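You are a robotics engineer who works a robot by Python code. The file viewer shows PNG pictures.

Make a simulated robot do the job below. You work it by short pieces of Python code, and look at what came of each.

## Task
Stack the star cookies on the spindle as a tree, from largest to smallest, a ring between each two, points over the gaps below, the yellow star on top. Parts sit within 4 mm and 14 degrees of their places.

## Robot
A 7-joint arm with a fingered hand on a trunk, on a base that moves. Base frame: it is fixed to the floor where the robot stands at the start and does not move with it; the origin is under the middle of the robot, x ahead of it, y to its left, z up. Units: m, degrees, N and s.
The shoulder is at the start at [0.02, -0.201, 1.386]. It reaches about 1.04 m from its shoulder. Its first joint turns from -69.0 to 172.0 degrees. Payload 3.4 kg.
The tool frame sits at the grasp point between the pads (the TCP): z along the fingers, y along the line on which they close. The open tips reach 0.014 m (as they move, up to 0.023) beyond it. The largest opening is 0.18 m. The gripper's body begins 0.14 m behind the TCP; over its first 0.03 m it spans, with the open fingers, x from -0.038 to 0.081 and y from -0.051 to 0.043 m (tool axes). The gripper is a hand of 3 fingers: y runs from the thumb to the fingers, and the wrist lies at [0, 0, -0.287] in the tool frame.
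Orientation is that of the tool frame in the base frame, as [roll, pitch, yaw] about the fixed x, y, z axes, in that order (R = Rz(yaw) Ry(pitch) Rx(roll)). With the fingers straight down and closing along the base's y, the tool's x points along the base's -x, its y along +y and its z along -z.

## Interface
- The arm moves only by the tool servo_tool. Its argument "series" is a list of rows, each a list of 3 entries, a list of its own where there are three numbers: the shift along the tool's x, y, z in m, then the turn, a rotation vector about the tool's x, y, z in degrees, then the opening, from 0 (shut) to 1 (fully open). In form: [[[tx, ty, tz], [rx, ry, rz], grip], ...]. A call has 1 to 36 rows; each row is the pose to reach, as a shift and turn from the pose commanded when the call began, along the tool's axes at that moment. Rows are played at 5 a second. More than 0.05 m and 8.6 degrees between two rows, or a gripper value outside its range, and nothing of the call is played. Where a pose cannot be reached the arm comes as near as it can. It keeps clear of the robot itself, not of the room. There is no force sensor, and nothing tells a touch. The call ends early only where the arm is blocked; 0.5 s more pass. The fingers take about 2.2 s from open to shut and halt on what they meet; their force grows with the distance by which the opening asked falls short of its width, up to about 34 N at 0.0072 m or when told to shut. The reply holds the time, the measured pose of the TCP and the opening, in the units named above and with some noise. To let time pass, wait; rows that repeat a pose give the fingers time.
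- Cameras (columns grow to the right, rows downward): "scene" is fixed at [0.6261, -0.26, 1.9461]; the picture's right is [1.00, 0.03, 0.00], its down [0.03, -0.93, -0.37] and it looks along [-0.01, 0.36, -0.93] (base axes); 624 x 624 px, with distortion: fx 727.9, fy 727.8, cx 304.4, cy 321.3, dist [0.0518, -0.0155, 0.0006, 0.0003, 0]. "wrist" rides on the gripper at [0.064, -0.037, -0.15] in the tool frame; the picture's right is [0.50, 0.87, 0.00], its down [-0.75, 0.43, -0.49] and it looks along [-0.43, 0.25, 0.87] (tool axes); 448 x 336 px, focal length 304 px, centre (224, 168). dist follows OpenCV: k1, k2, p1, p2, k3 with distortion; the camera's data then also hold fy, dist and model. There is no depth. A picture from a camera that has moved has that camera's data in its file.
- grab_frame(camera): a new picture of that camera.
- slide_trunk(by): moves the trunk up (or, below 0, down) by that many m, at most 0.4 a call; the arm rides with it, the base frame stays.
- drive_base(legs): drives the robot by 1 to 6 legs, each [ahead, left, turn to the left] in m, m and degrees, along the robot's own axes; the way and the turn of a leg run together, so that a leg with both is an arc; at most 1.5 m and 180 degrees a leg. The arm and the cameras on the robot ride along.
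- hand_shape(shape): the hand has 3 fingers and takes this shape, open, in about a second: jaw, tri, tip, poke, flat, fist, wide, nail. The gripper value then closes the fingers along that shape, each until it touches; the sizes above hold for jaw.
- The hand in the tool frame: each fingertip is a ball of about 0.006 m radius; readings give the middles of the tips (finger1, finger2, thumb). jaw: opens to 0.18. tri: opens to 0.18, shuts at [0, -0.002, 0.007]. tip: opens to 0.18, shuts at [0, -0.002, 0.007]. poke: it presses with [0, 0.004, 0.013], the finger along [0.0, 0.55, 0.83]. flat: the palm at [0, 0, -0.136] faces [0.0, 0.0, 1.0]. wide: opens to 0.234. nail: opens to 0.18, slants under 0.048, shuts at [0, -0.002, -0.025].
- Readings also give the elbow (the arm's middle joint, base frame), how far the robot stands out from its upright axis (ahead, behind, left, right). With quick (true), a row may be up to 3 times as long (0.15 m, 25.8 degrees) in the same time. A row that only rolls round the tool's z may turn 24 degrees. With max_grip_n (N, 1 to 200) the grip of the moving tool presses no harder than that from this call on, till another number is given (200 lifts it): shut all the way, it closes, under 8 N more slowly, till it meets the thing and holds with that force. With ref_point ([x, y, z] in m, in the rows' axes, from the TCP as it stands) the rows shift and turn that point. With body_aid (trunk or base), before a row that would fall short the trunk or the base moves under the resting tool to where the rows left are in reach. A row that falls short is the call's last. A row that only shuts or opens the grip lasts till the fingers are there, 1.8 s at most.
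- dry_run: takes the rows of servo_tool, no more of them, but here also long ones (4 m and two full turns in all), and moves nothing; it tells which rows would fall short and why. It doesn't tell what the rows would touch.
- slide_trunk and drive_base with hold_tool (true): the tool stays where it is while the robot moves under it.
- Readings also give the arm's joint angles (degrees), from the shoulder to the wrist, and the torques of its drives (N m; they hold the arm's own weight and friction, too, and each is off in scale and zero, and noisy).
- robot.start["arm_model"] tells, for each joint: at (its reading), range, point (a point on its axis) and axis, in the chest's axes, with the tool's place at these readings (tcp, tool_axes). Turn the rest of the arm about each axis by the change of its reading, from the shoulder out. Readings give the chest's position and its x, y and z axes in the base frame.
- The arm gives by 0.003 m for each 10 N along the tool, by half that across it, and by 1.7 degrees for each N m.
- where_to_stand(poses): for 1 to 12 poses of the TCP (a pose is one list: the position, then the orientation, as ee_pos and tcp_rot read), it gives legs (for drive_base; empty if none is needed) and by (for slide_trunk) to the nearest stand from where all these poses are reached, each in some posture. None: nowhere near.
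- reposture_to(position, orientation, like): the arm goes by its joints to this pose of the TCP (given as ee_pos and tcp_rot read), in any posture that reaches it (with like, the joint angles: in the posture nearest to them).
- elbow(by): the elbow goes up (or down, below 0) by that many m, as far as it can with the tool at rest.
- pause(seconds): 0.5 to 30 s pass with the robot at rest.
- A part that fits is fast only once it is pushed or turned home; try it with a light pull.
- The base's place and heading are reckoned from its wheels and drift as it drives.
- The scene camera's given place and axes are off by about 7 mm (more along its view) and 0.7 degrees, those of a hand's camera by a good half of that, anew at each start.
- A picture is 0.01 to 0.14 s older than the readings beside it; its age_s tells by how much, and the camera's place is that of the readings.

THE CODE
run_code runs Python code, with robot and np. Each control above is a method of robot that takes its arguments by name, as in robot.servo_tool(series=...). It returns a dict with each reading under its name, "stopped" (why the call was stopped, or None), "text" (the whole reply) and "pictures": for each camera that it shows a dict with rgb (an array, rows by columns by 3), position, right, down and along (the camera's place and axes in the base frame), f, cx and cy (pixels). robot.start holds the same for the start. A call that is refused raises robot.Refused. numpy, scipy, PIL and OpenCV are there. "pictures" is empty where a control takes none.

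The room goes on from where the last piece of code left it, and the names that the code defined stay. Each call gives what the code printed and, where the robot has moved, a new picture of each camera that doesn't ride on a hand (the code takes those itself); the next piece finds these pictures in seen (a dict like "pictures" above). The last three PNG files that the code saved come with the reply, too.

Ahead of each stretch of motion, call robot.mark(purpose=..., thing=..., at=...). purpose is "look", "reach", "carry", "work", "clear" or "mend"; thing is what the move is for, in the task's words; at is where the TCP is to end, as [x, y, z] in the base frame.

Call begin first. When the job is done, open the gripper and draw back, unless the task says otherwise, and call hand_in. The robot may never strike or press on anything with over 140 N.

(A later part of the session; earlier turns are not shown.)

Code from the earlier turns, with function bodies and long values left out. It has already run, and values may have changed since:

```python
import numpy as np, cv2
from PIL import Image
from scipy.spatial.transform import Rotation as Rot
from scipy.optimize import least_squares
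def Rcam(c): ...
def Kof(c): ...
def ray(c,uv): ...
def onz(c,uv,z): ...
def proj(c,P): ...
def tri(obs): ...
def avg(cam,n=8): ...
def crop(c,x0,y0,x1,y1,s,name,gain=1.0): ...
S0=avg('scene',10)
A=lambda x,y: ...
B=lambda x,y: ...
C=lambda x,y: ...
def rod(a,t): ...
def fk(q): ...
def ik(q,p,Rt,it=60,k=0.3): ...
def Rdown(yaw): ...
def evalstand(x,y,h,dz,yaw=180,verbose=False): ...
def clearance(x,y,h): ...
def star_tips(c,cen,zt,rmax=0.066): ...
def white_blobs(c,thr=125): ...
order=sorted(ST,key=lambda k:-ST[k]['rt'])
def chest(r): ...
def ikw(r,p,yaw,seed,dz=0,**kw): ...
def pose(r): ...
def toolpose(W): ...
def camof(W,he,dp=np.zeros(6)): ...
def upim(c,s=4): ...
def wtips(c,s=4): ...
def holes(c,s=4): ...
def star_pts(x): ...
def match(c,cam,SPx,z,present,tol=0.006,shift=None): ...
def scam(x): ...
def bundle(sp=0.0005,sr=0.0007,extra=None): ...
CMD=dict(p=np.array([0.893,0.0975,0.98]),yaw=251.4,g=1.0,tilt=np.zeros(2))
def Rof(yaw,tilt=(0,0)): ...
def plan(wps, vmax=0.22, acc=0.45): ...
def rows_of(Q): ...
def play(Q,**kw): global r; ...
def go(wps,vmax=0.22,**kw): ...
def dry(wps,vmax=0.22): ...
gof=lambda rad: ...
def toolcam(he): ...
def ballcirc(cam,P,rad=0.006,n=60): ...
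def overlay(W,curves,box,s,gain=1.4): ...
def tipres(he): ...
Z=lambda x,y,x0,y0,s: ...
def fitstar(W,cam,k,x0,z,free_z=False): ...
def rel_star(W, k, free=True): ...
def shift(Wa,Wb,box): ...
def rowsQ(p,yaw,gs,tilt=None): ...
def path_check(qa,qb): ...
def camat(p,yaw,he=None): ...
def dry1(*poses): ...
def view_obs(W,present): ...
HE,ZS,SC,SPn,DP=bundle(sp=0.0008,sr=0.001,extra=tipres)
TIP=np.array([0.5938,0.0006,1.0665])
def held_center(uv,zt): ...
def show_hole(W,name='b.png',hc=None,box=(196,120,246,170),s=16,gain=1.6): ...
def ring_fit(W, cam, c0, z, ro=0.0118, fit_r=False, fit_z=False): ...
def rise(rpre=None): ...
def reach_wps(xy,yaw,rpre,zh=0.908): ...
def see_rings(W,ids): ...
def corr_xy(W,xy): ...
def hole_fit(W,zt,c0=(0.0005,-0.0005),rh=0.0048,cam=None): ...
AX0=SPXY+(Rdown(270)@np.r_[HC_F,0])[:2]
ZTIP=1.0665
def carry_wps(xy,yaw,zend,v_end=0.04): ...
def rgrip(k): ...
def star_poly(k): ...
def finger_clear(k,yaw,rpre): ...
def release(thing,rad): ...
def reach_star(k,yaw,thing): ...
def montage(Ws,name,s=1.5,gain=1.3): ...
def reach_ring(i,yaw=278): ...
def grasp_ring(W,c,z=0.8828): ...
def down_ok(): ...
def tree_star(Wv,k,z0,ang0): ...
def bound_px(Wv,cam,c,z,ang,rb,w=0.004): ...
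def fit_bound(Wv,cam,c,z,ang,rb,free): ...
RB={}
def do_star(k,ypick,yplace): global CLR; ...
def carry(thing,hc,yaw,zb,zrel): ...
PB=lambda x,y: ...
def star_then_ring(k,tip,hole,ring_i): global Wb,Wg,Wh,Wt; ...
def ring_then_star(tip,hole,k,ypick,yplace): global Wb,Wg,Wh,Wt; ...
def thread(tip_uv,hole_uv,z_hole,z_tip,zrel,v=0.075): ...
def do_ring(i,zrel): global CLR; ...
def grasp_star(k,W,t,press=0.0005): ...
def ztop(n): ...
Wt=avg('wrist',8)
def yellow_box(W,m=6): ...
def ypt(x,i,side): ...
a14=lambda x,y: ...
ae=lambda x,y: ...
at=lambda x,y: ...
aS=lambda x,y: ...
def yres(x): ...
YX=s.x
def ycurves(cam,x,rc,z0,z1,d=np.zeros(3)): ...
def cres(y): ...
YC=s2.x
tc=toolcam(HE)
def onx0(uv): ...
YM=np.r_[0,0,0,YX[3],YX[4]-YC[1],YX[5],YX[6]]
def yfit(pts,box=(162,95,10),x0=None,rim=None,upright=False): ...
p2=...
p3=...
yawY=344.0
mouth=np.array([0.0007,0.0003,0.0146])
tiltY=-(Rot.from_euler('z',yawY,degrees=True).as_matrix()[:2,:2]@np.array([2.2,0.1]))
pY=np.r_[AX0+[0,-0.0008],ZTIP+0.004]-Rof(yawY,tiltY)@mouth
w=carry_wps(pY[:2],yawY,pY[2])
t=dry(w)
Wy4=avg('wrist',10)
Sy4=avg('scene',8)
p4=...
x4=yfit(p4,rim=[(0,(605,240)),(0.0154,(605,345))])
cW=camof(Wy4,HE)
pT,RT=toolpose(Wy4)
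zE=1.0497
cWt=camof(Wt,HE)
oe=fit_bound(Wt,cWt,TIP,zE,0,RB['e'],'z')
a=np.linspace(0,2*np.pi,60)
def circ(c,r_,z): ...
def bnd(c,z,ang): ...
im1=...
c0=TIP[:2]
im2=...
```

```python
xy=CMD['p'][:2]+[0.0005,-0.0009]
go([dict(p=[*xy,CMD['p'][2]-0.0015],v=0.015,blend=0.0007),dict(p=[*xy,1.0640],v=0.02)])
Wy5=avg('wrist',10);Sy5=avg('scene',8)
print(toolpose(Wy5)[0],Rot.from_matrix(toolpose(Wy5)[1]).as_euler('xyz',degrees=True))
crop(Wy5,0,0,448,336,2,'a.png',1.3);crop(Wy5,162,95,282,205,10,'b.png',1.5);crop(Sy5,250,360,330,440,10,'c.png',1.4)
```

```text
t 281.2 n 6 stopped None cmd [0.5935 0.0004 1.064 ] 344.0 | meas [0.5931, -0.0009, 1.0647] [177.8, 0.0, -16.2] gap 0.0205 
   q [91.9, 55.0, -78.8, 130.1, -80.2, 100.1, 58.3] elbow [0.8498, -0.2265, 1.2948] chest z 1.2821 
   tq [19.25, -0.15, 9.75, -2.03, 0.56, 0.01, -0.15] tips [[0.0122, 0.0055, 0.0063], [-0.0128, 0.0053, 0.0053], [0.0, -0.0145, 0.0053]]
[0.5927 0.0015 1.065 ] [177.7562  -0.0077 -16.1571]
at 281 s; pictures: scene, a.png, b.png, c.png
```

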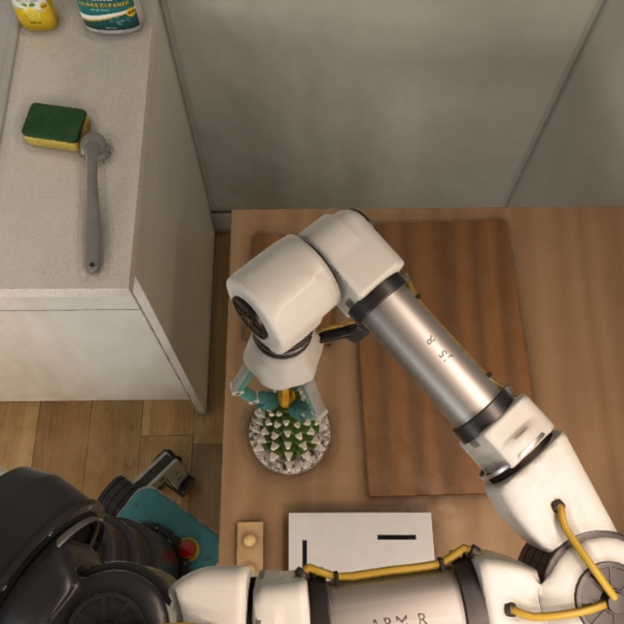

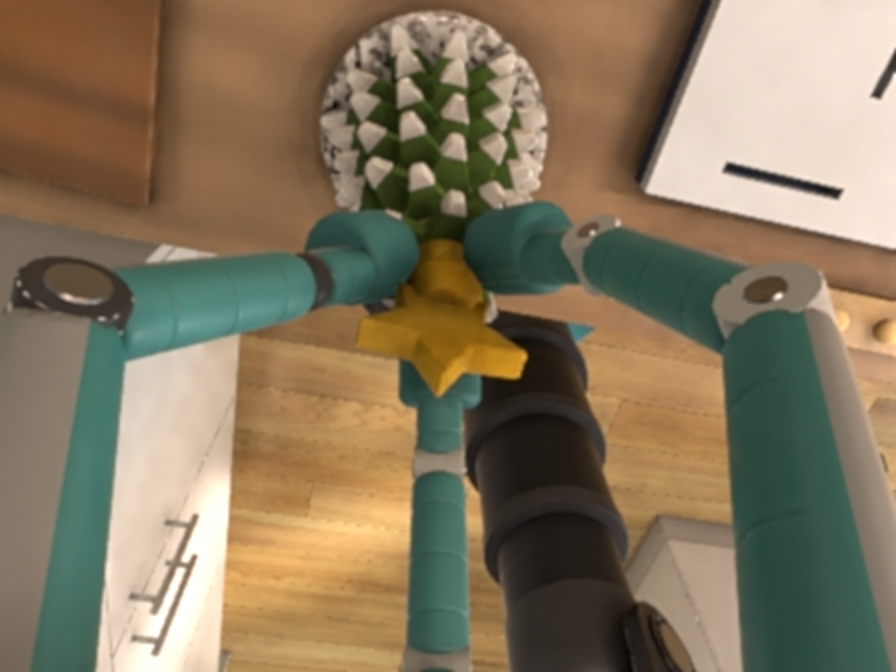

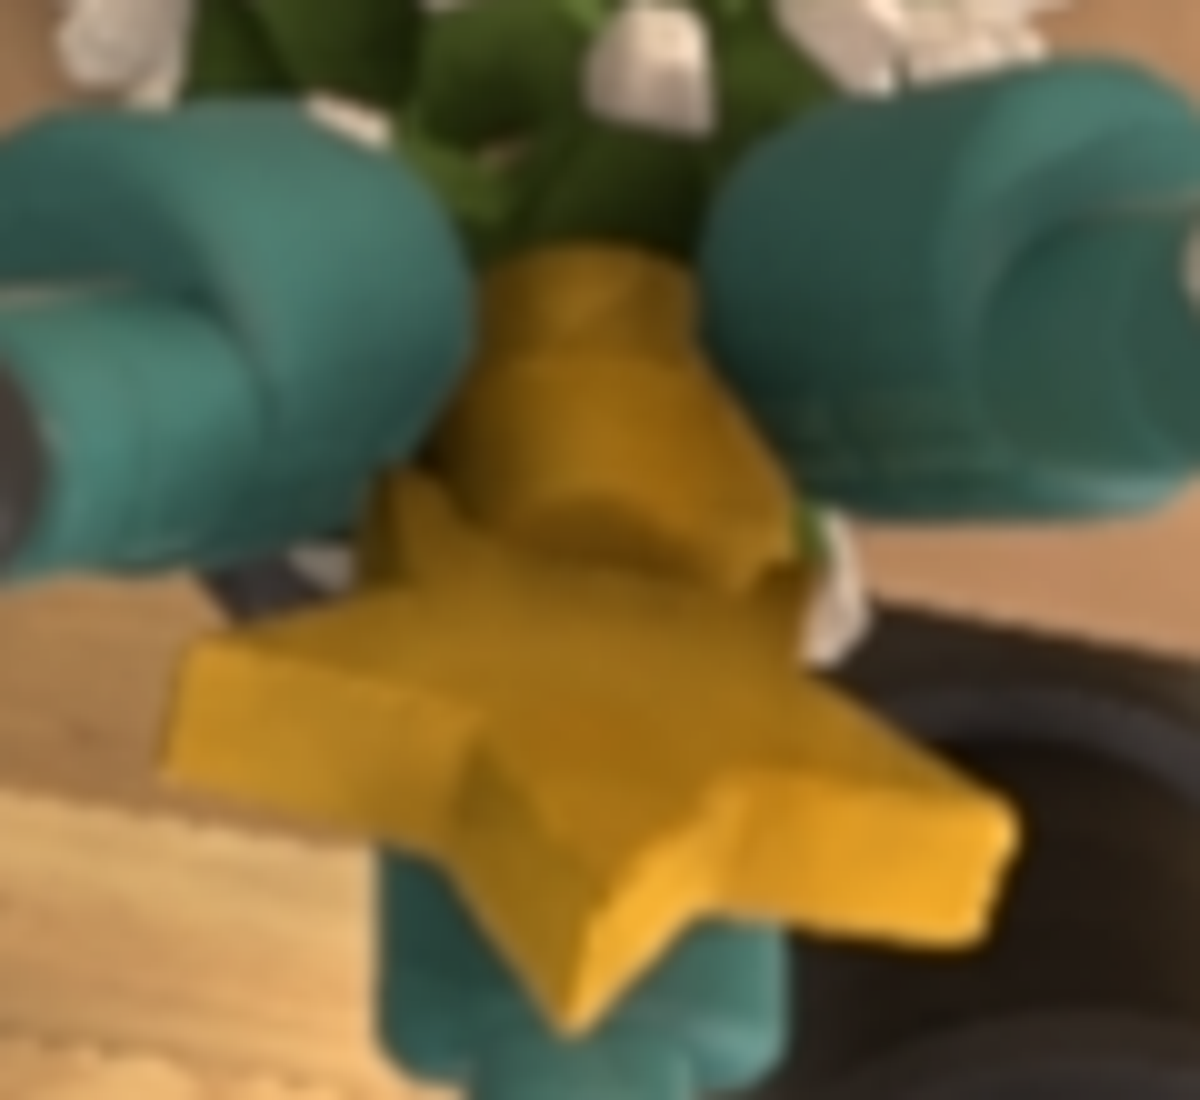

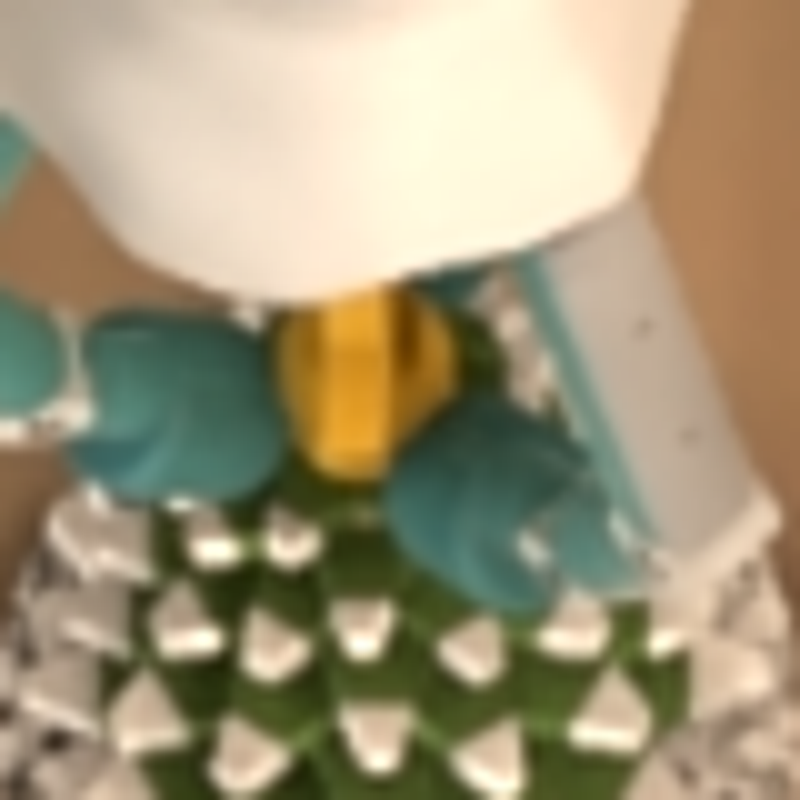

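```python
robot.mark(purpose='clear',thing='yellow star',at=[0.80,-0.03,1.13])
Q1=rowsQ(CMD['p'],CMD['yaw'],[gof(0.022),gof(0.034)])
g=CMD['g'];CMD['g']=gof(0.034);Q2=plan([dict(p=[CMD['p'][0],CMD['p'][1],1.135],g=gof(0.045),tilt=np.zeros(2))],0.15);CMD['g']=g
Q=np.r_[Q1,Q2];t=robot.dry_run(series=rows_of(Q))['text'];print(t);assert t.startswith('every')
play(Q)
Wf1=avg('wrist',10)
crop(Wf1,124,0,324,190,6,'a.png',1.3)
print(dry([dict(p=[0.80,-0.03,1.13],g=1.0)]))
print(proj(camat([0.80,-0.03,1.13],344),[[0.594,0,0.885],[0.594,0,1.05],[0.594,0,1.105]]))
```

```text
every row is in reach
fingertips at the last pose, as now bent (base frame): [[0.604, -0.009, 1.129], [0.581, -0.001, 1.129], [0.598, 0.014, 1.129]]
t 284.4 n 7 stopped None cmd [0.5935 0.0004 1.135 ] 344.0 | meas [0.5949, -0.0008, 1.136] [179.9, -0.1, -16.3] gap 0.0771 
   q [98.3, 53.9, -73.5, 127.9, -72.5, 105.1, 59.2] elbow [0.8465, -0.2247, 1.3242] chest z 1.2821 
   tq [20.4, -1.23, 10.2, -2.89, 0.66, 0.14, -0.15] tips [[0.0394, 0.0215, 0.0067], [-0.0398, 0.0221, 0.0076], [0.0004, -0.045, 0.0076]]
every row is in reach
fingertips at the last pose, as now bent (base frame): [[0.832, -0.062, 1.123], [0.757, -0.041, 1.123], [0.813, 0.013, 1.123]]
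[[172.6914 191.8176]
 [149.8179 277.1484]
 [136.977  325.0523]]
at 284 s; pictures: scene, a.png
```

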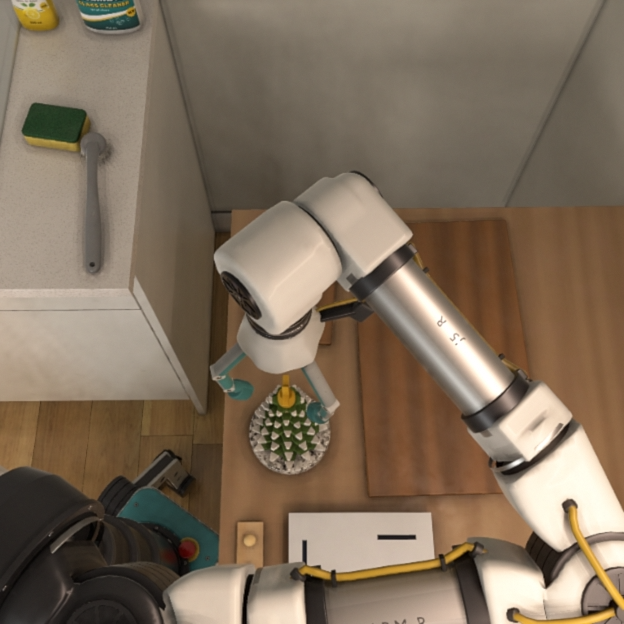

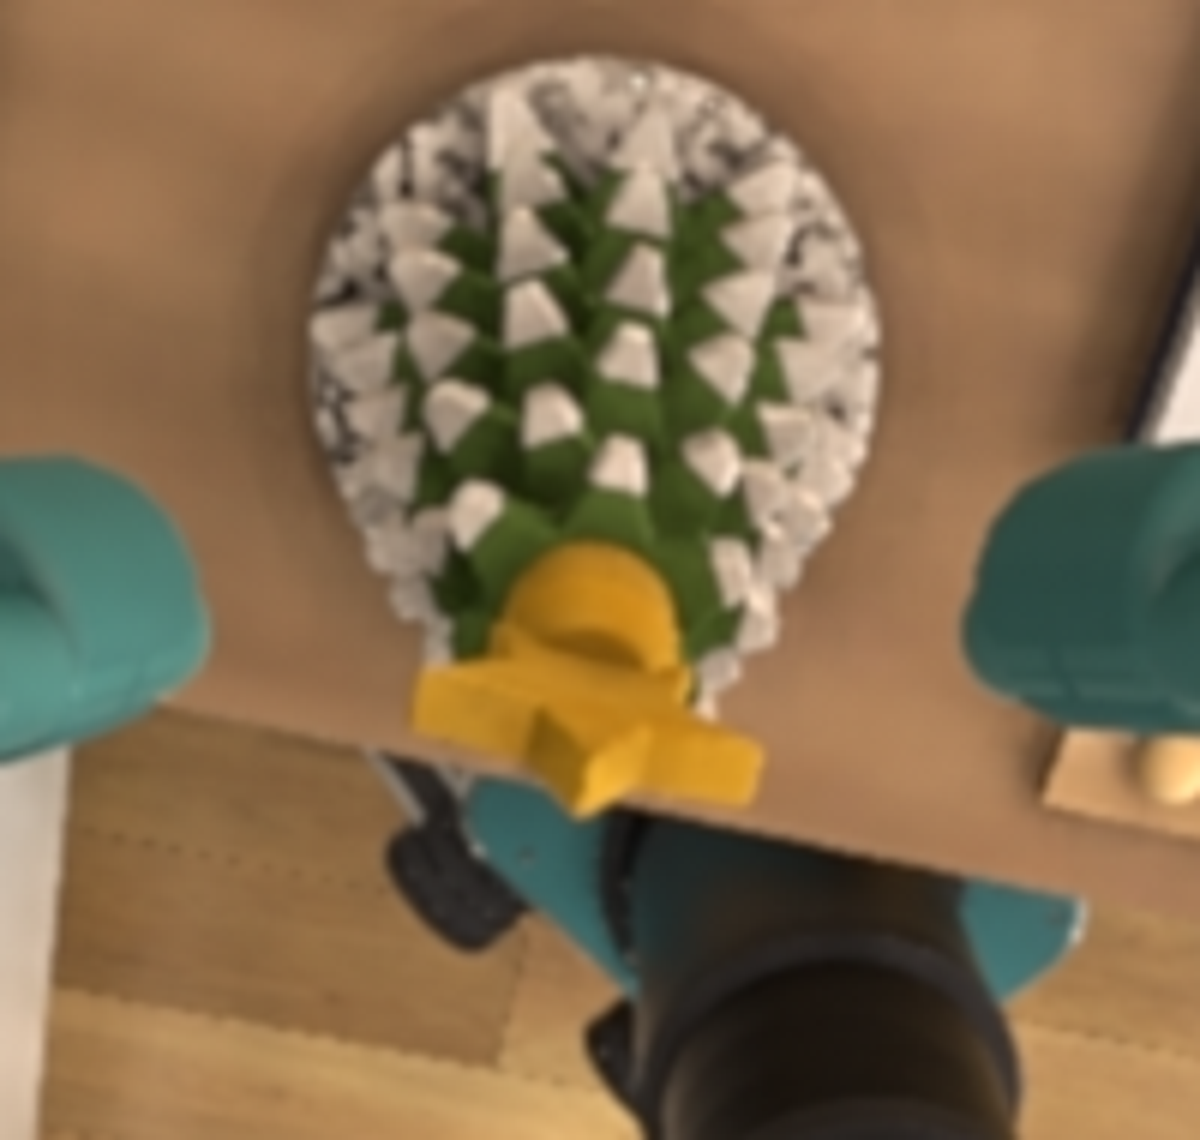

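```python
w=[dict(p=[0.66,-0.008,1.142],g=gof(0.055),blend=0.02),dict(p=[0.79,-0.025,1.14],g=1.0)]
t=dry(w);print(t);assert t.startswith('every')
go(w)
Wf2=avg('wrist',12);Sf=avg('scene',12)
cf2=camof(Wf2,HE)
box=(90,135,250,336)
cur=[]
for n,k in enumerate(order,1):
    ang=30 if n%2 else 0;rb=RB[k]
    for j in range(6):
        t_=np.radians(ang+60*j);d=np.array([np.cos(t_),np.sin(t_)]);nn=np.array([-d[1],d[0]])
        if d[0]>0.3: cur.append((proj(cf2,np.c_[[TIP[:2]+rb*d-0.004*nn,TIP[:2]+rb*d+0.004*nn],[ztop(n)]*2]),(255,0,0)))
YF=YX.copy();YF[:2]=TIP[:2];YF[2]=np.radians(269);dz=1.0497-YC[1];YF[4]+=dz
cur+=ycurves(cf2,YF,YC[0],YC[1]+dz,YC[2]+dz)
Image.fromarray(np.hstack([overlay(Wf2,[],box,5,1.4),overlay(Wf2,cur,box,5,1.4)])).save('a.png')
crop(Sf,235,360,345,485,10,'b.png',1.3)
Image.fromarray(np.hstack([np.clip(S0['rgb']*1.2,0,255).astype(np.uint8),np.clip(Sf['rgb']*1.2,0,255).astype(np.uint8)])).save('c.png')
```

```text
every row is in reach
fingertips at the last pose, as now bent (base frame): [[0.822, -0.057, 1.133], [0.747, -0.036, 1.133], [0.803, 0.018, 1.133]]
t 287.1 n 10 stopped None cmd [ 0.79  -0.025  1.14 ] 344.0 | meas [0.7905, -0.0234, 1.139] [179.8, -0.1, -16.3] gap 0.1799 
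   q [100.8, 73.1, -77.1, 109.0, -80.1, 110.1, 20.1] elbow [0.8411, -0.3495, 1.3062] chest z 1.2739 
   tq [17.51, -2.25, 11.77, -1.83, 0.5, 0.07, -0.13] tips [[0.0846, 0.0479, 0.0071], [-0.0843, 0.048, 0.0068], [-0.0003, -0.0962, 0.0082]]
at 287 s; pictures: scene, a.png, b.png, c.png
```

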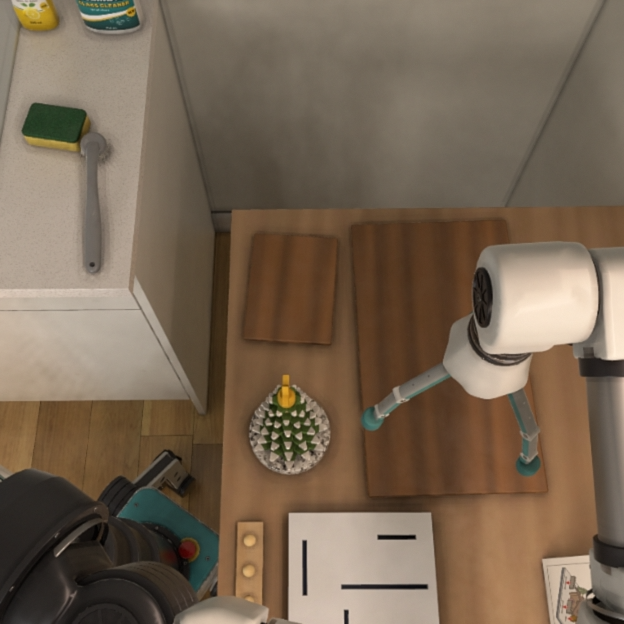

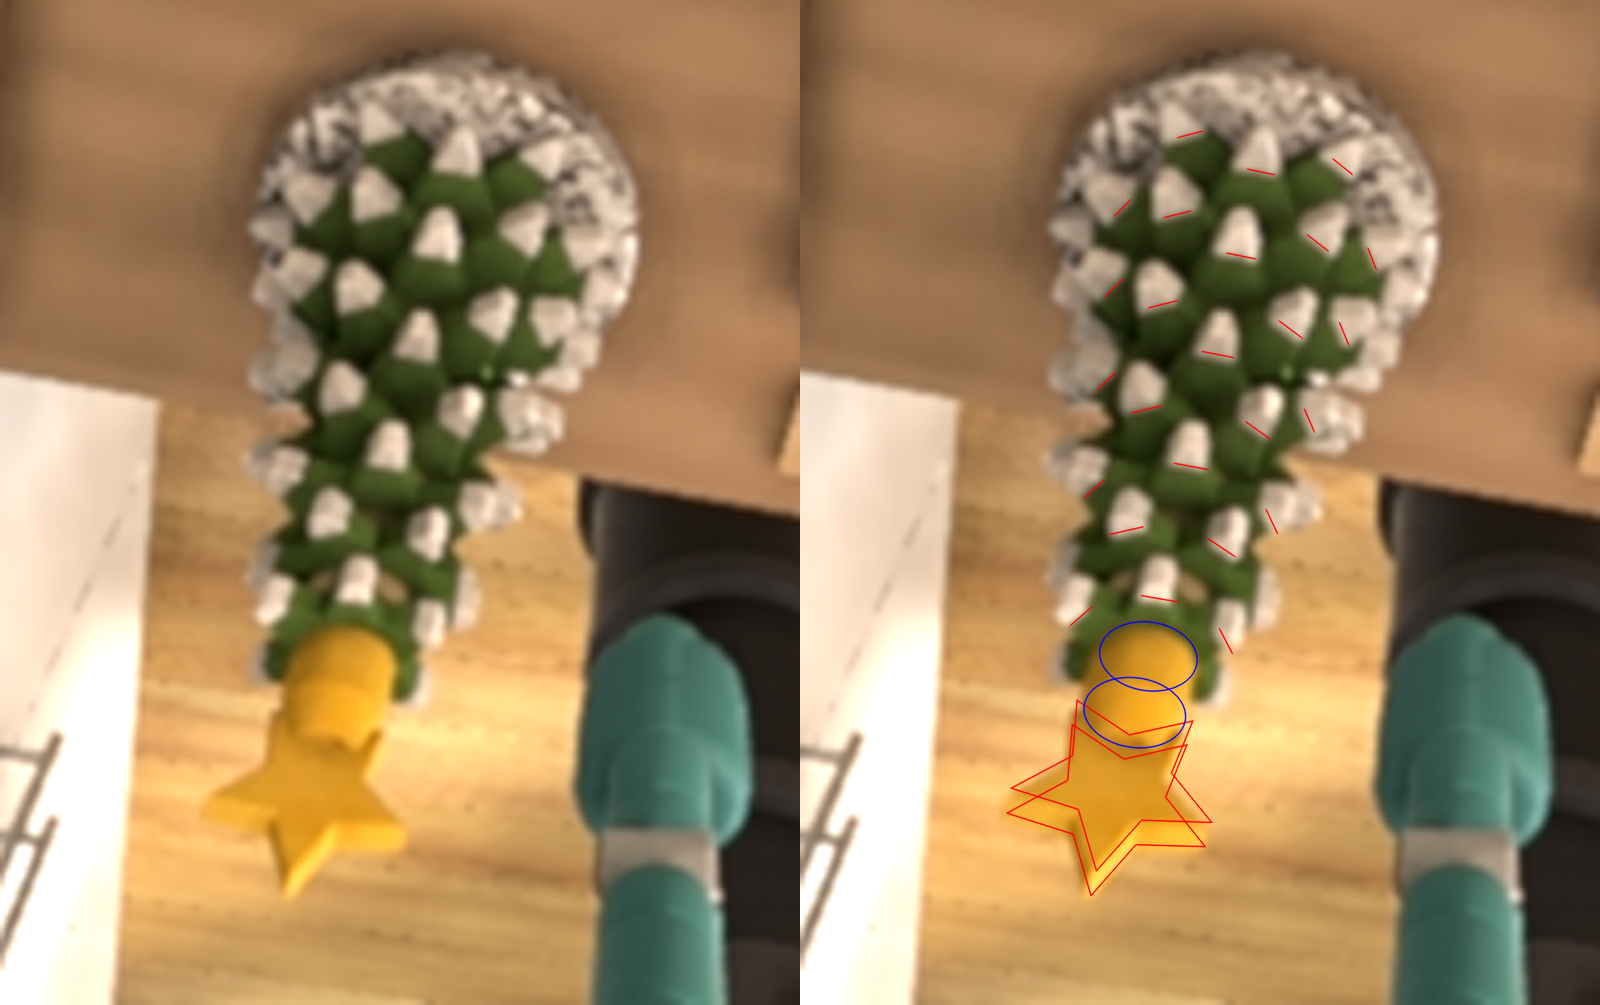

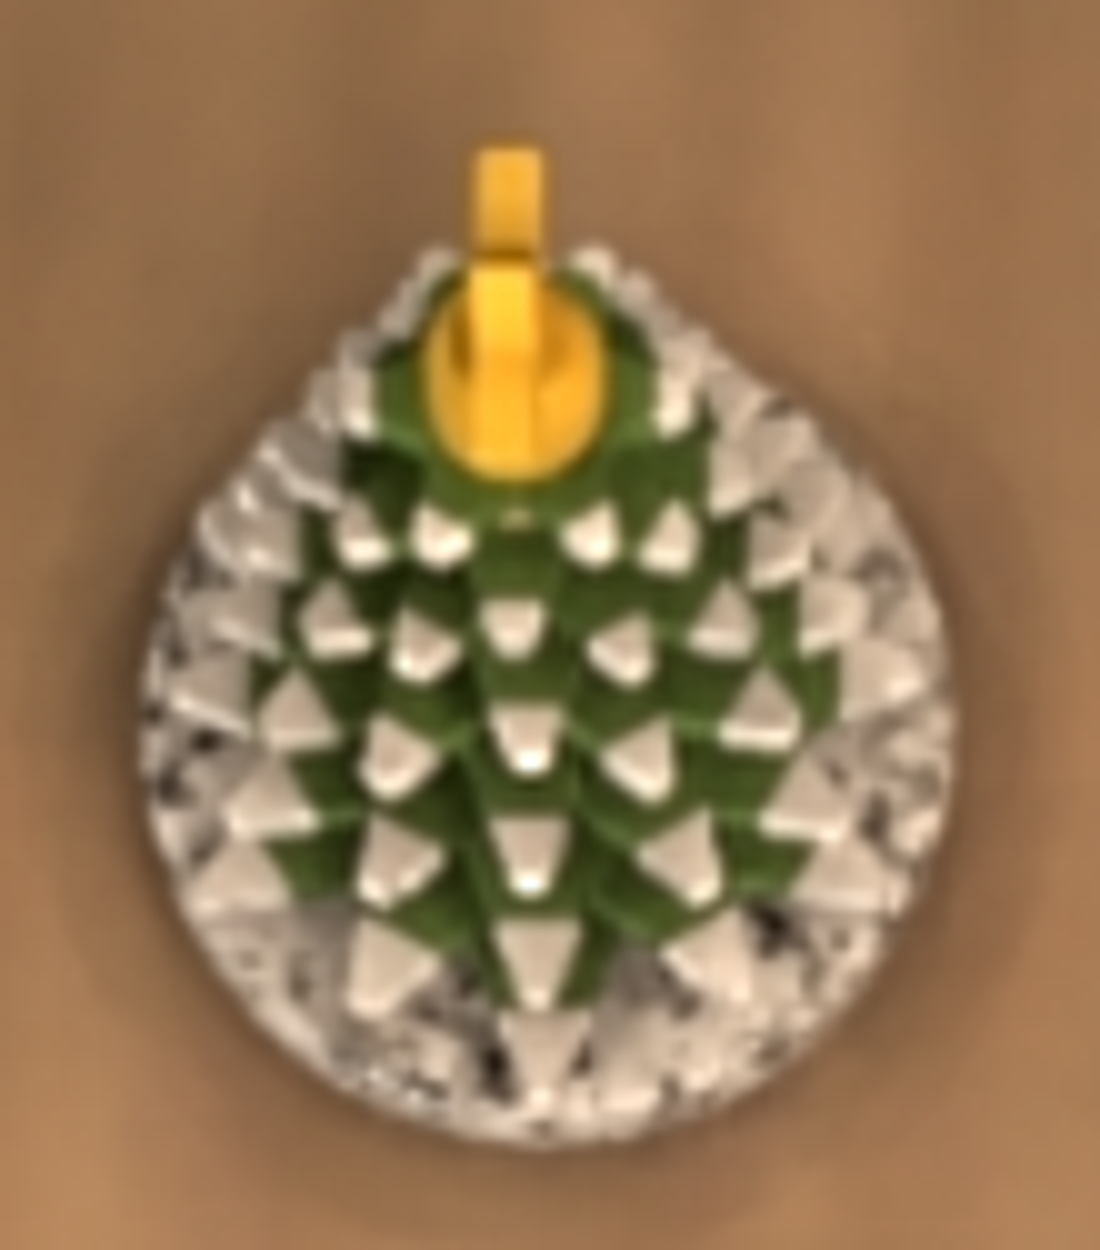

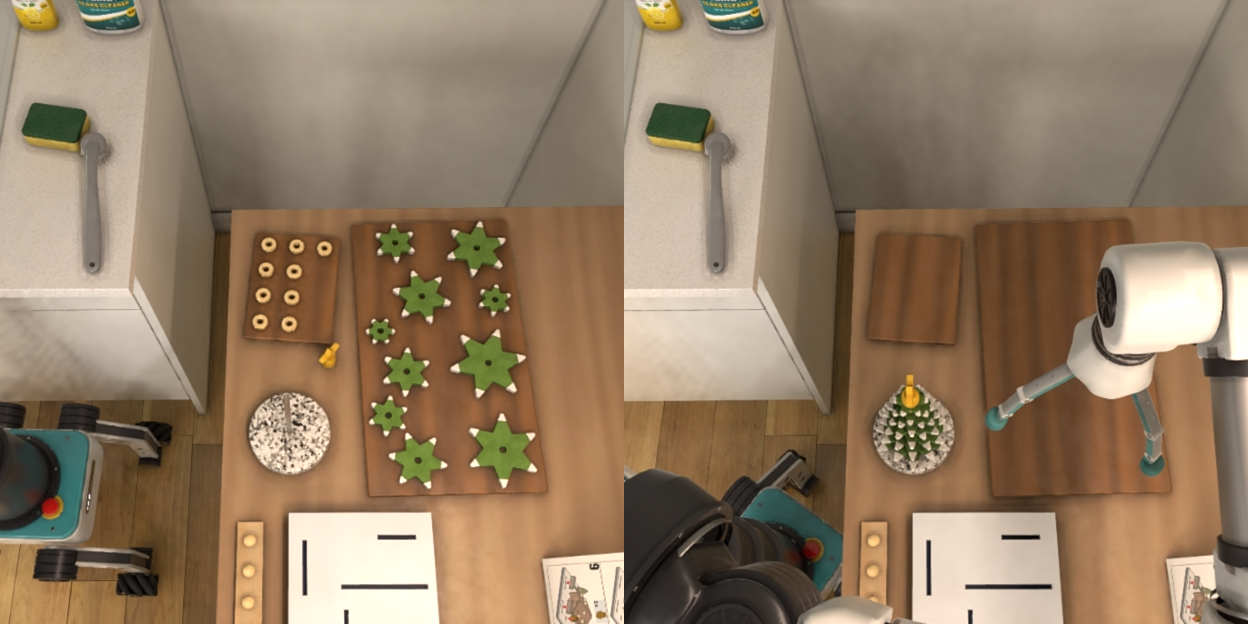

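Request:
hand_in()

```text
Handed in.
```

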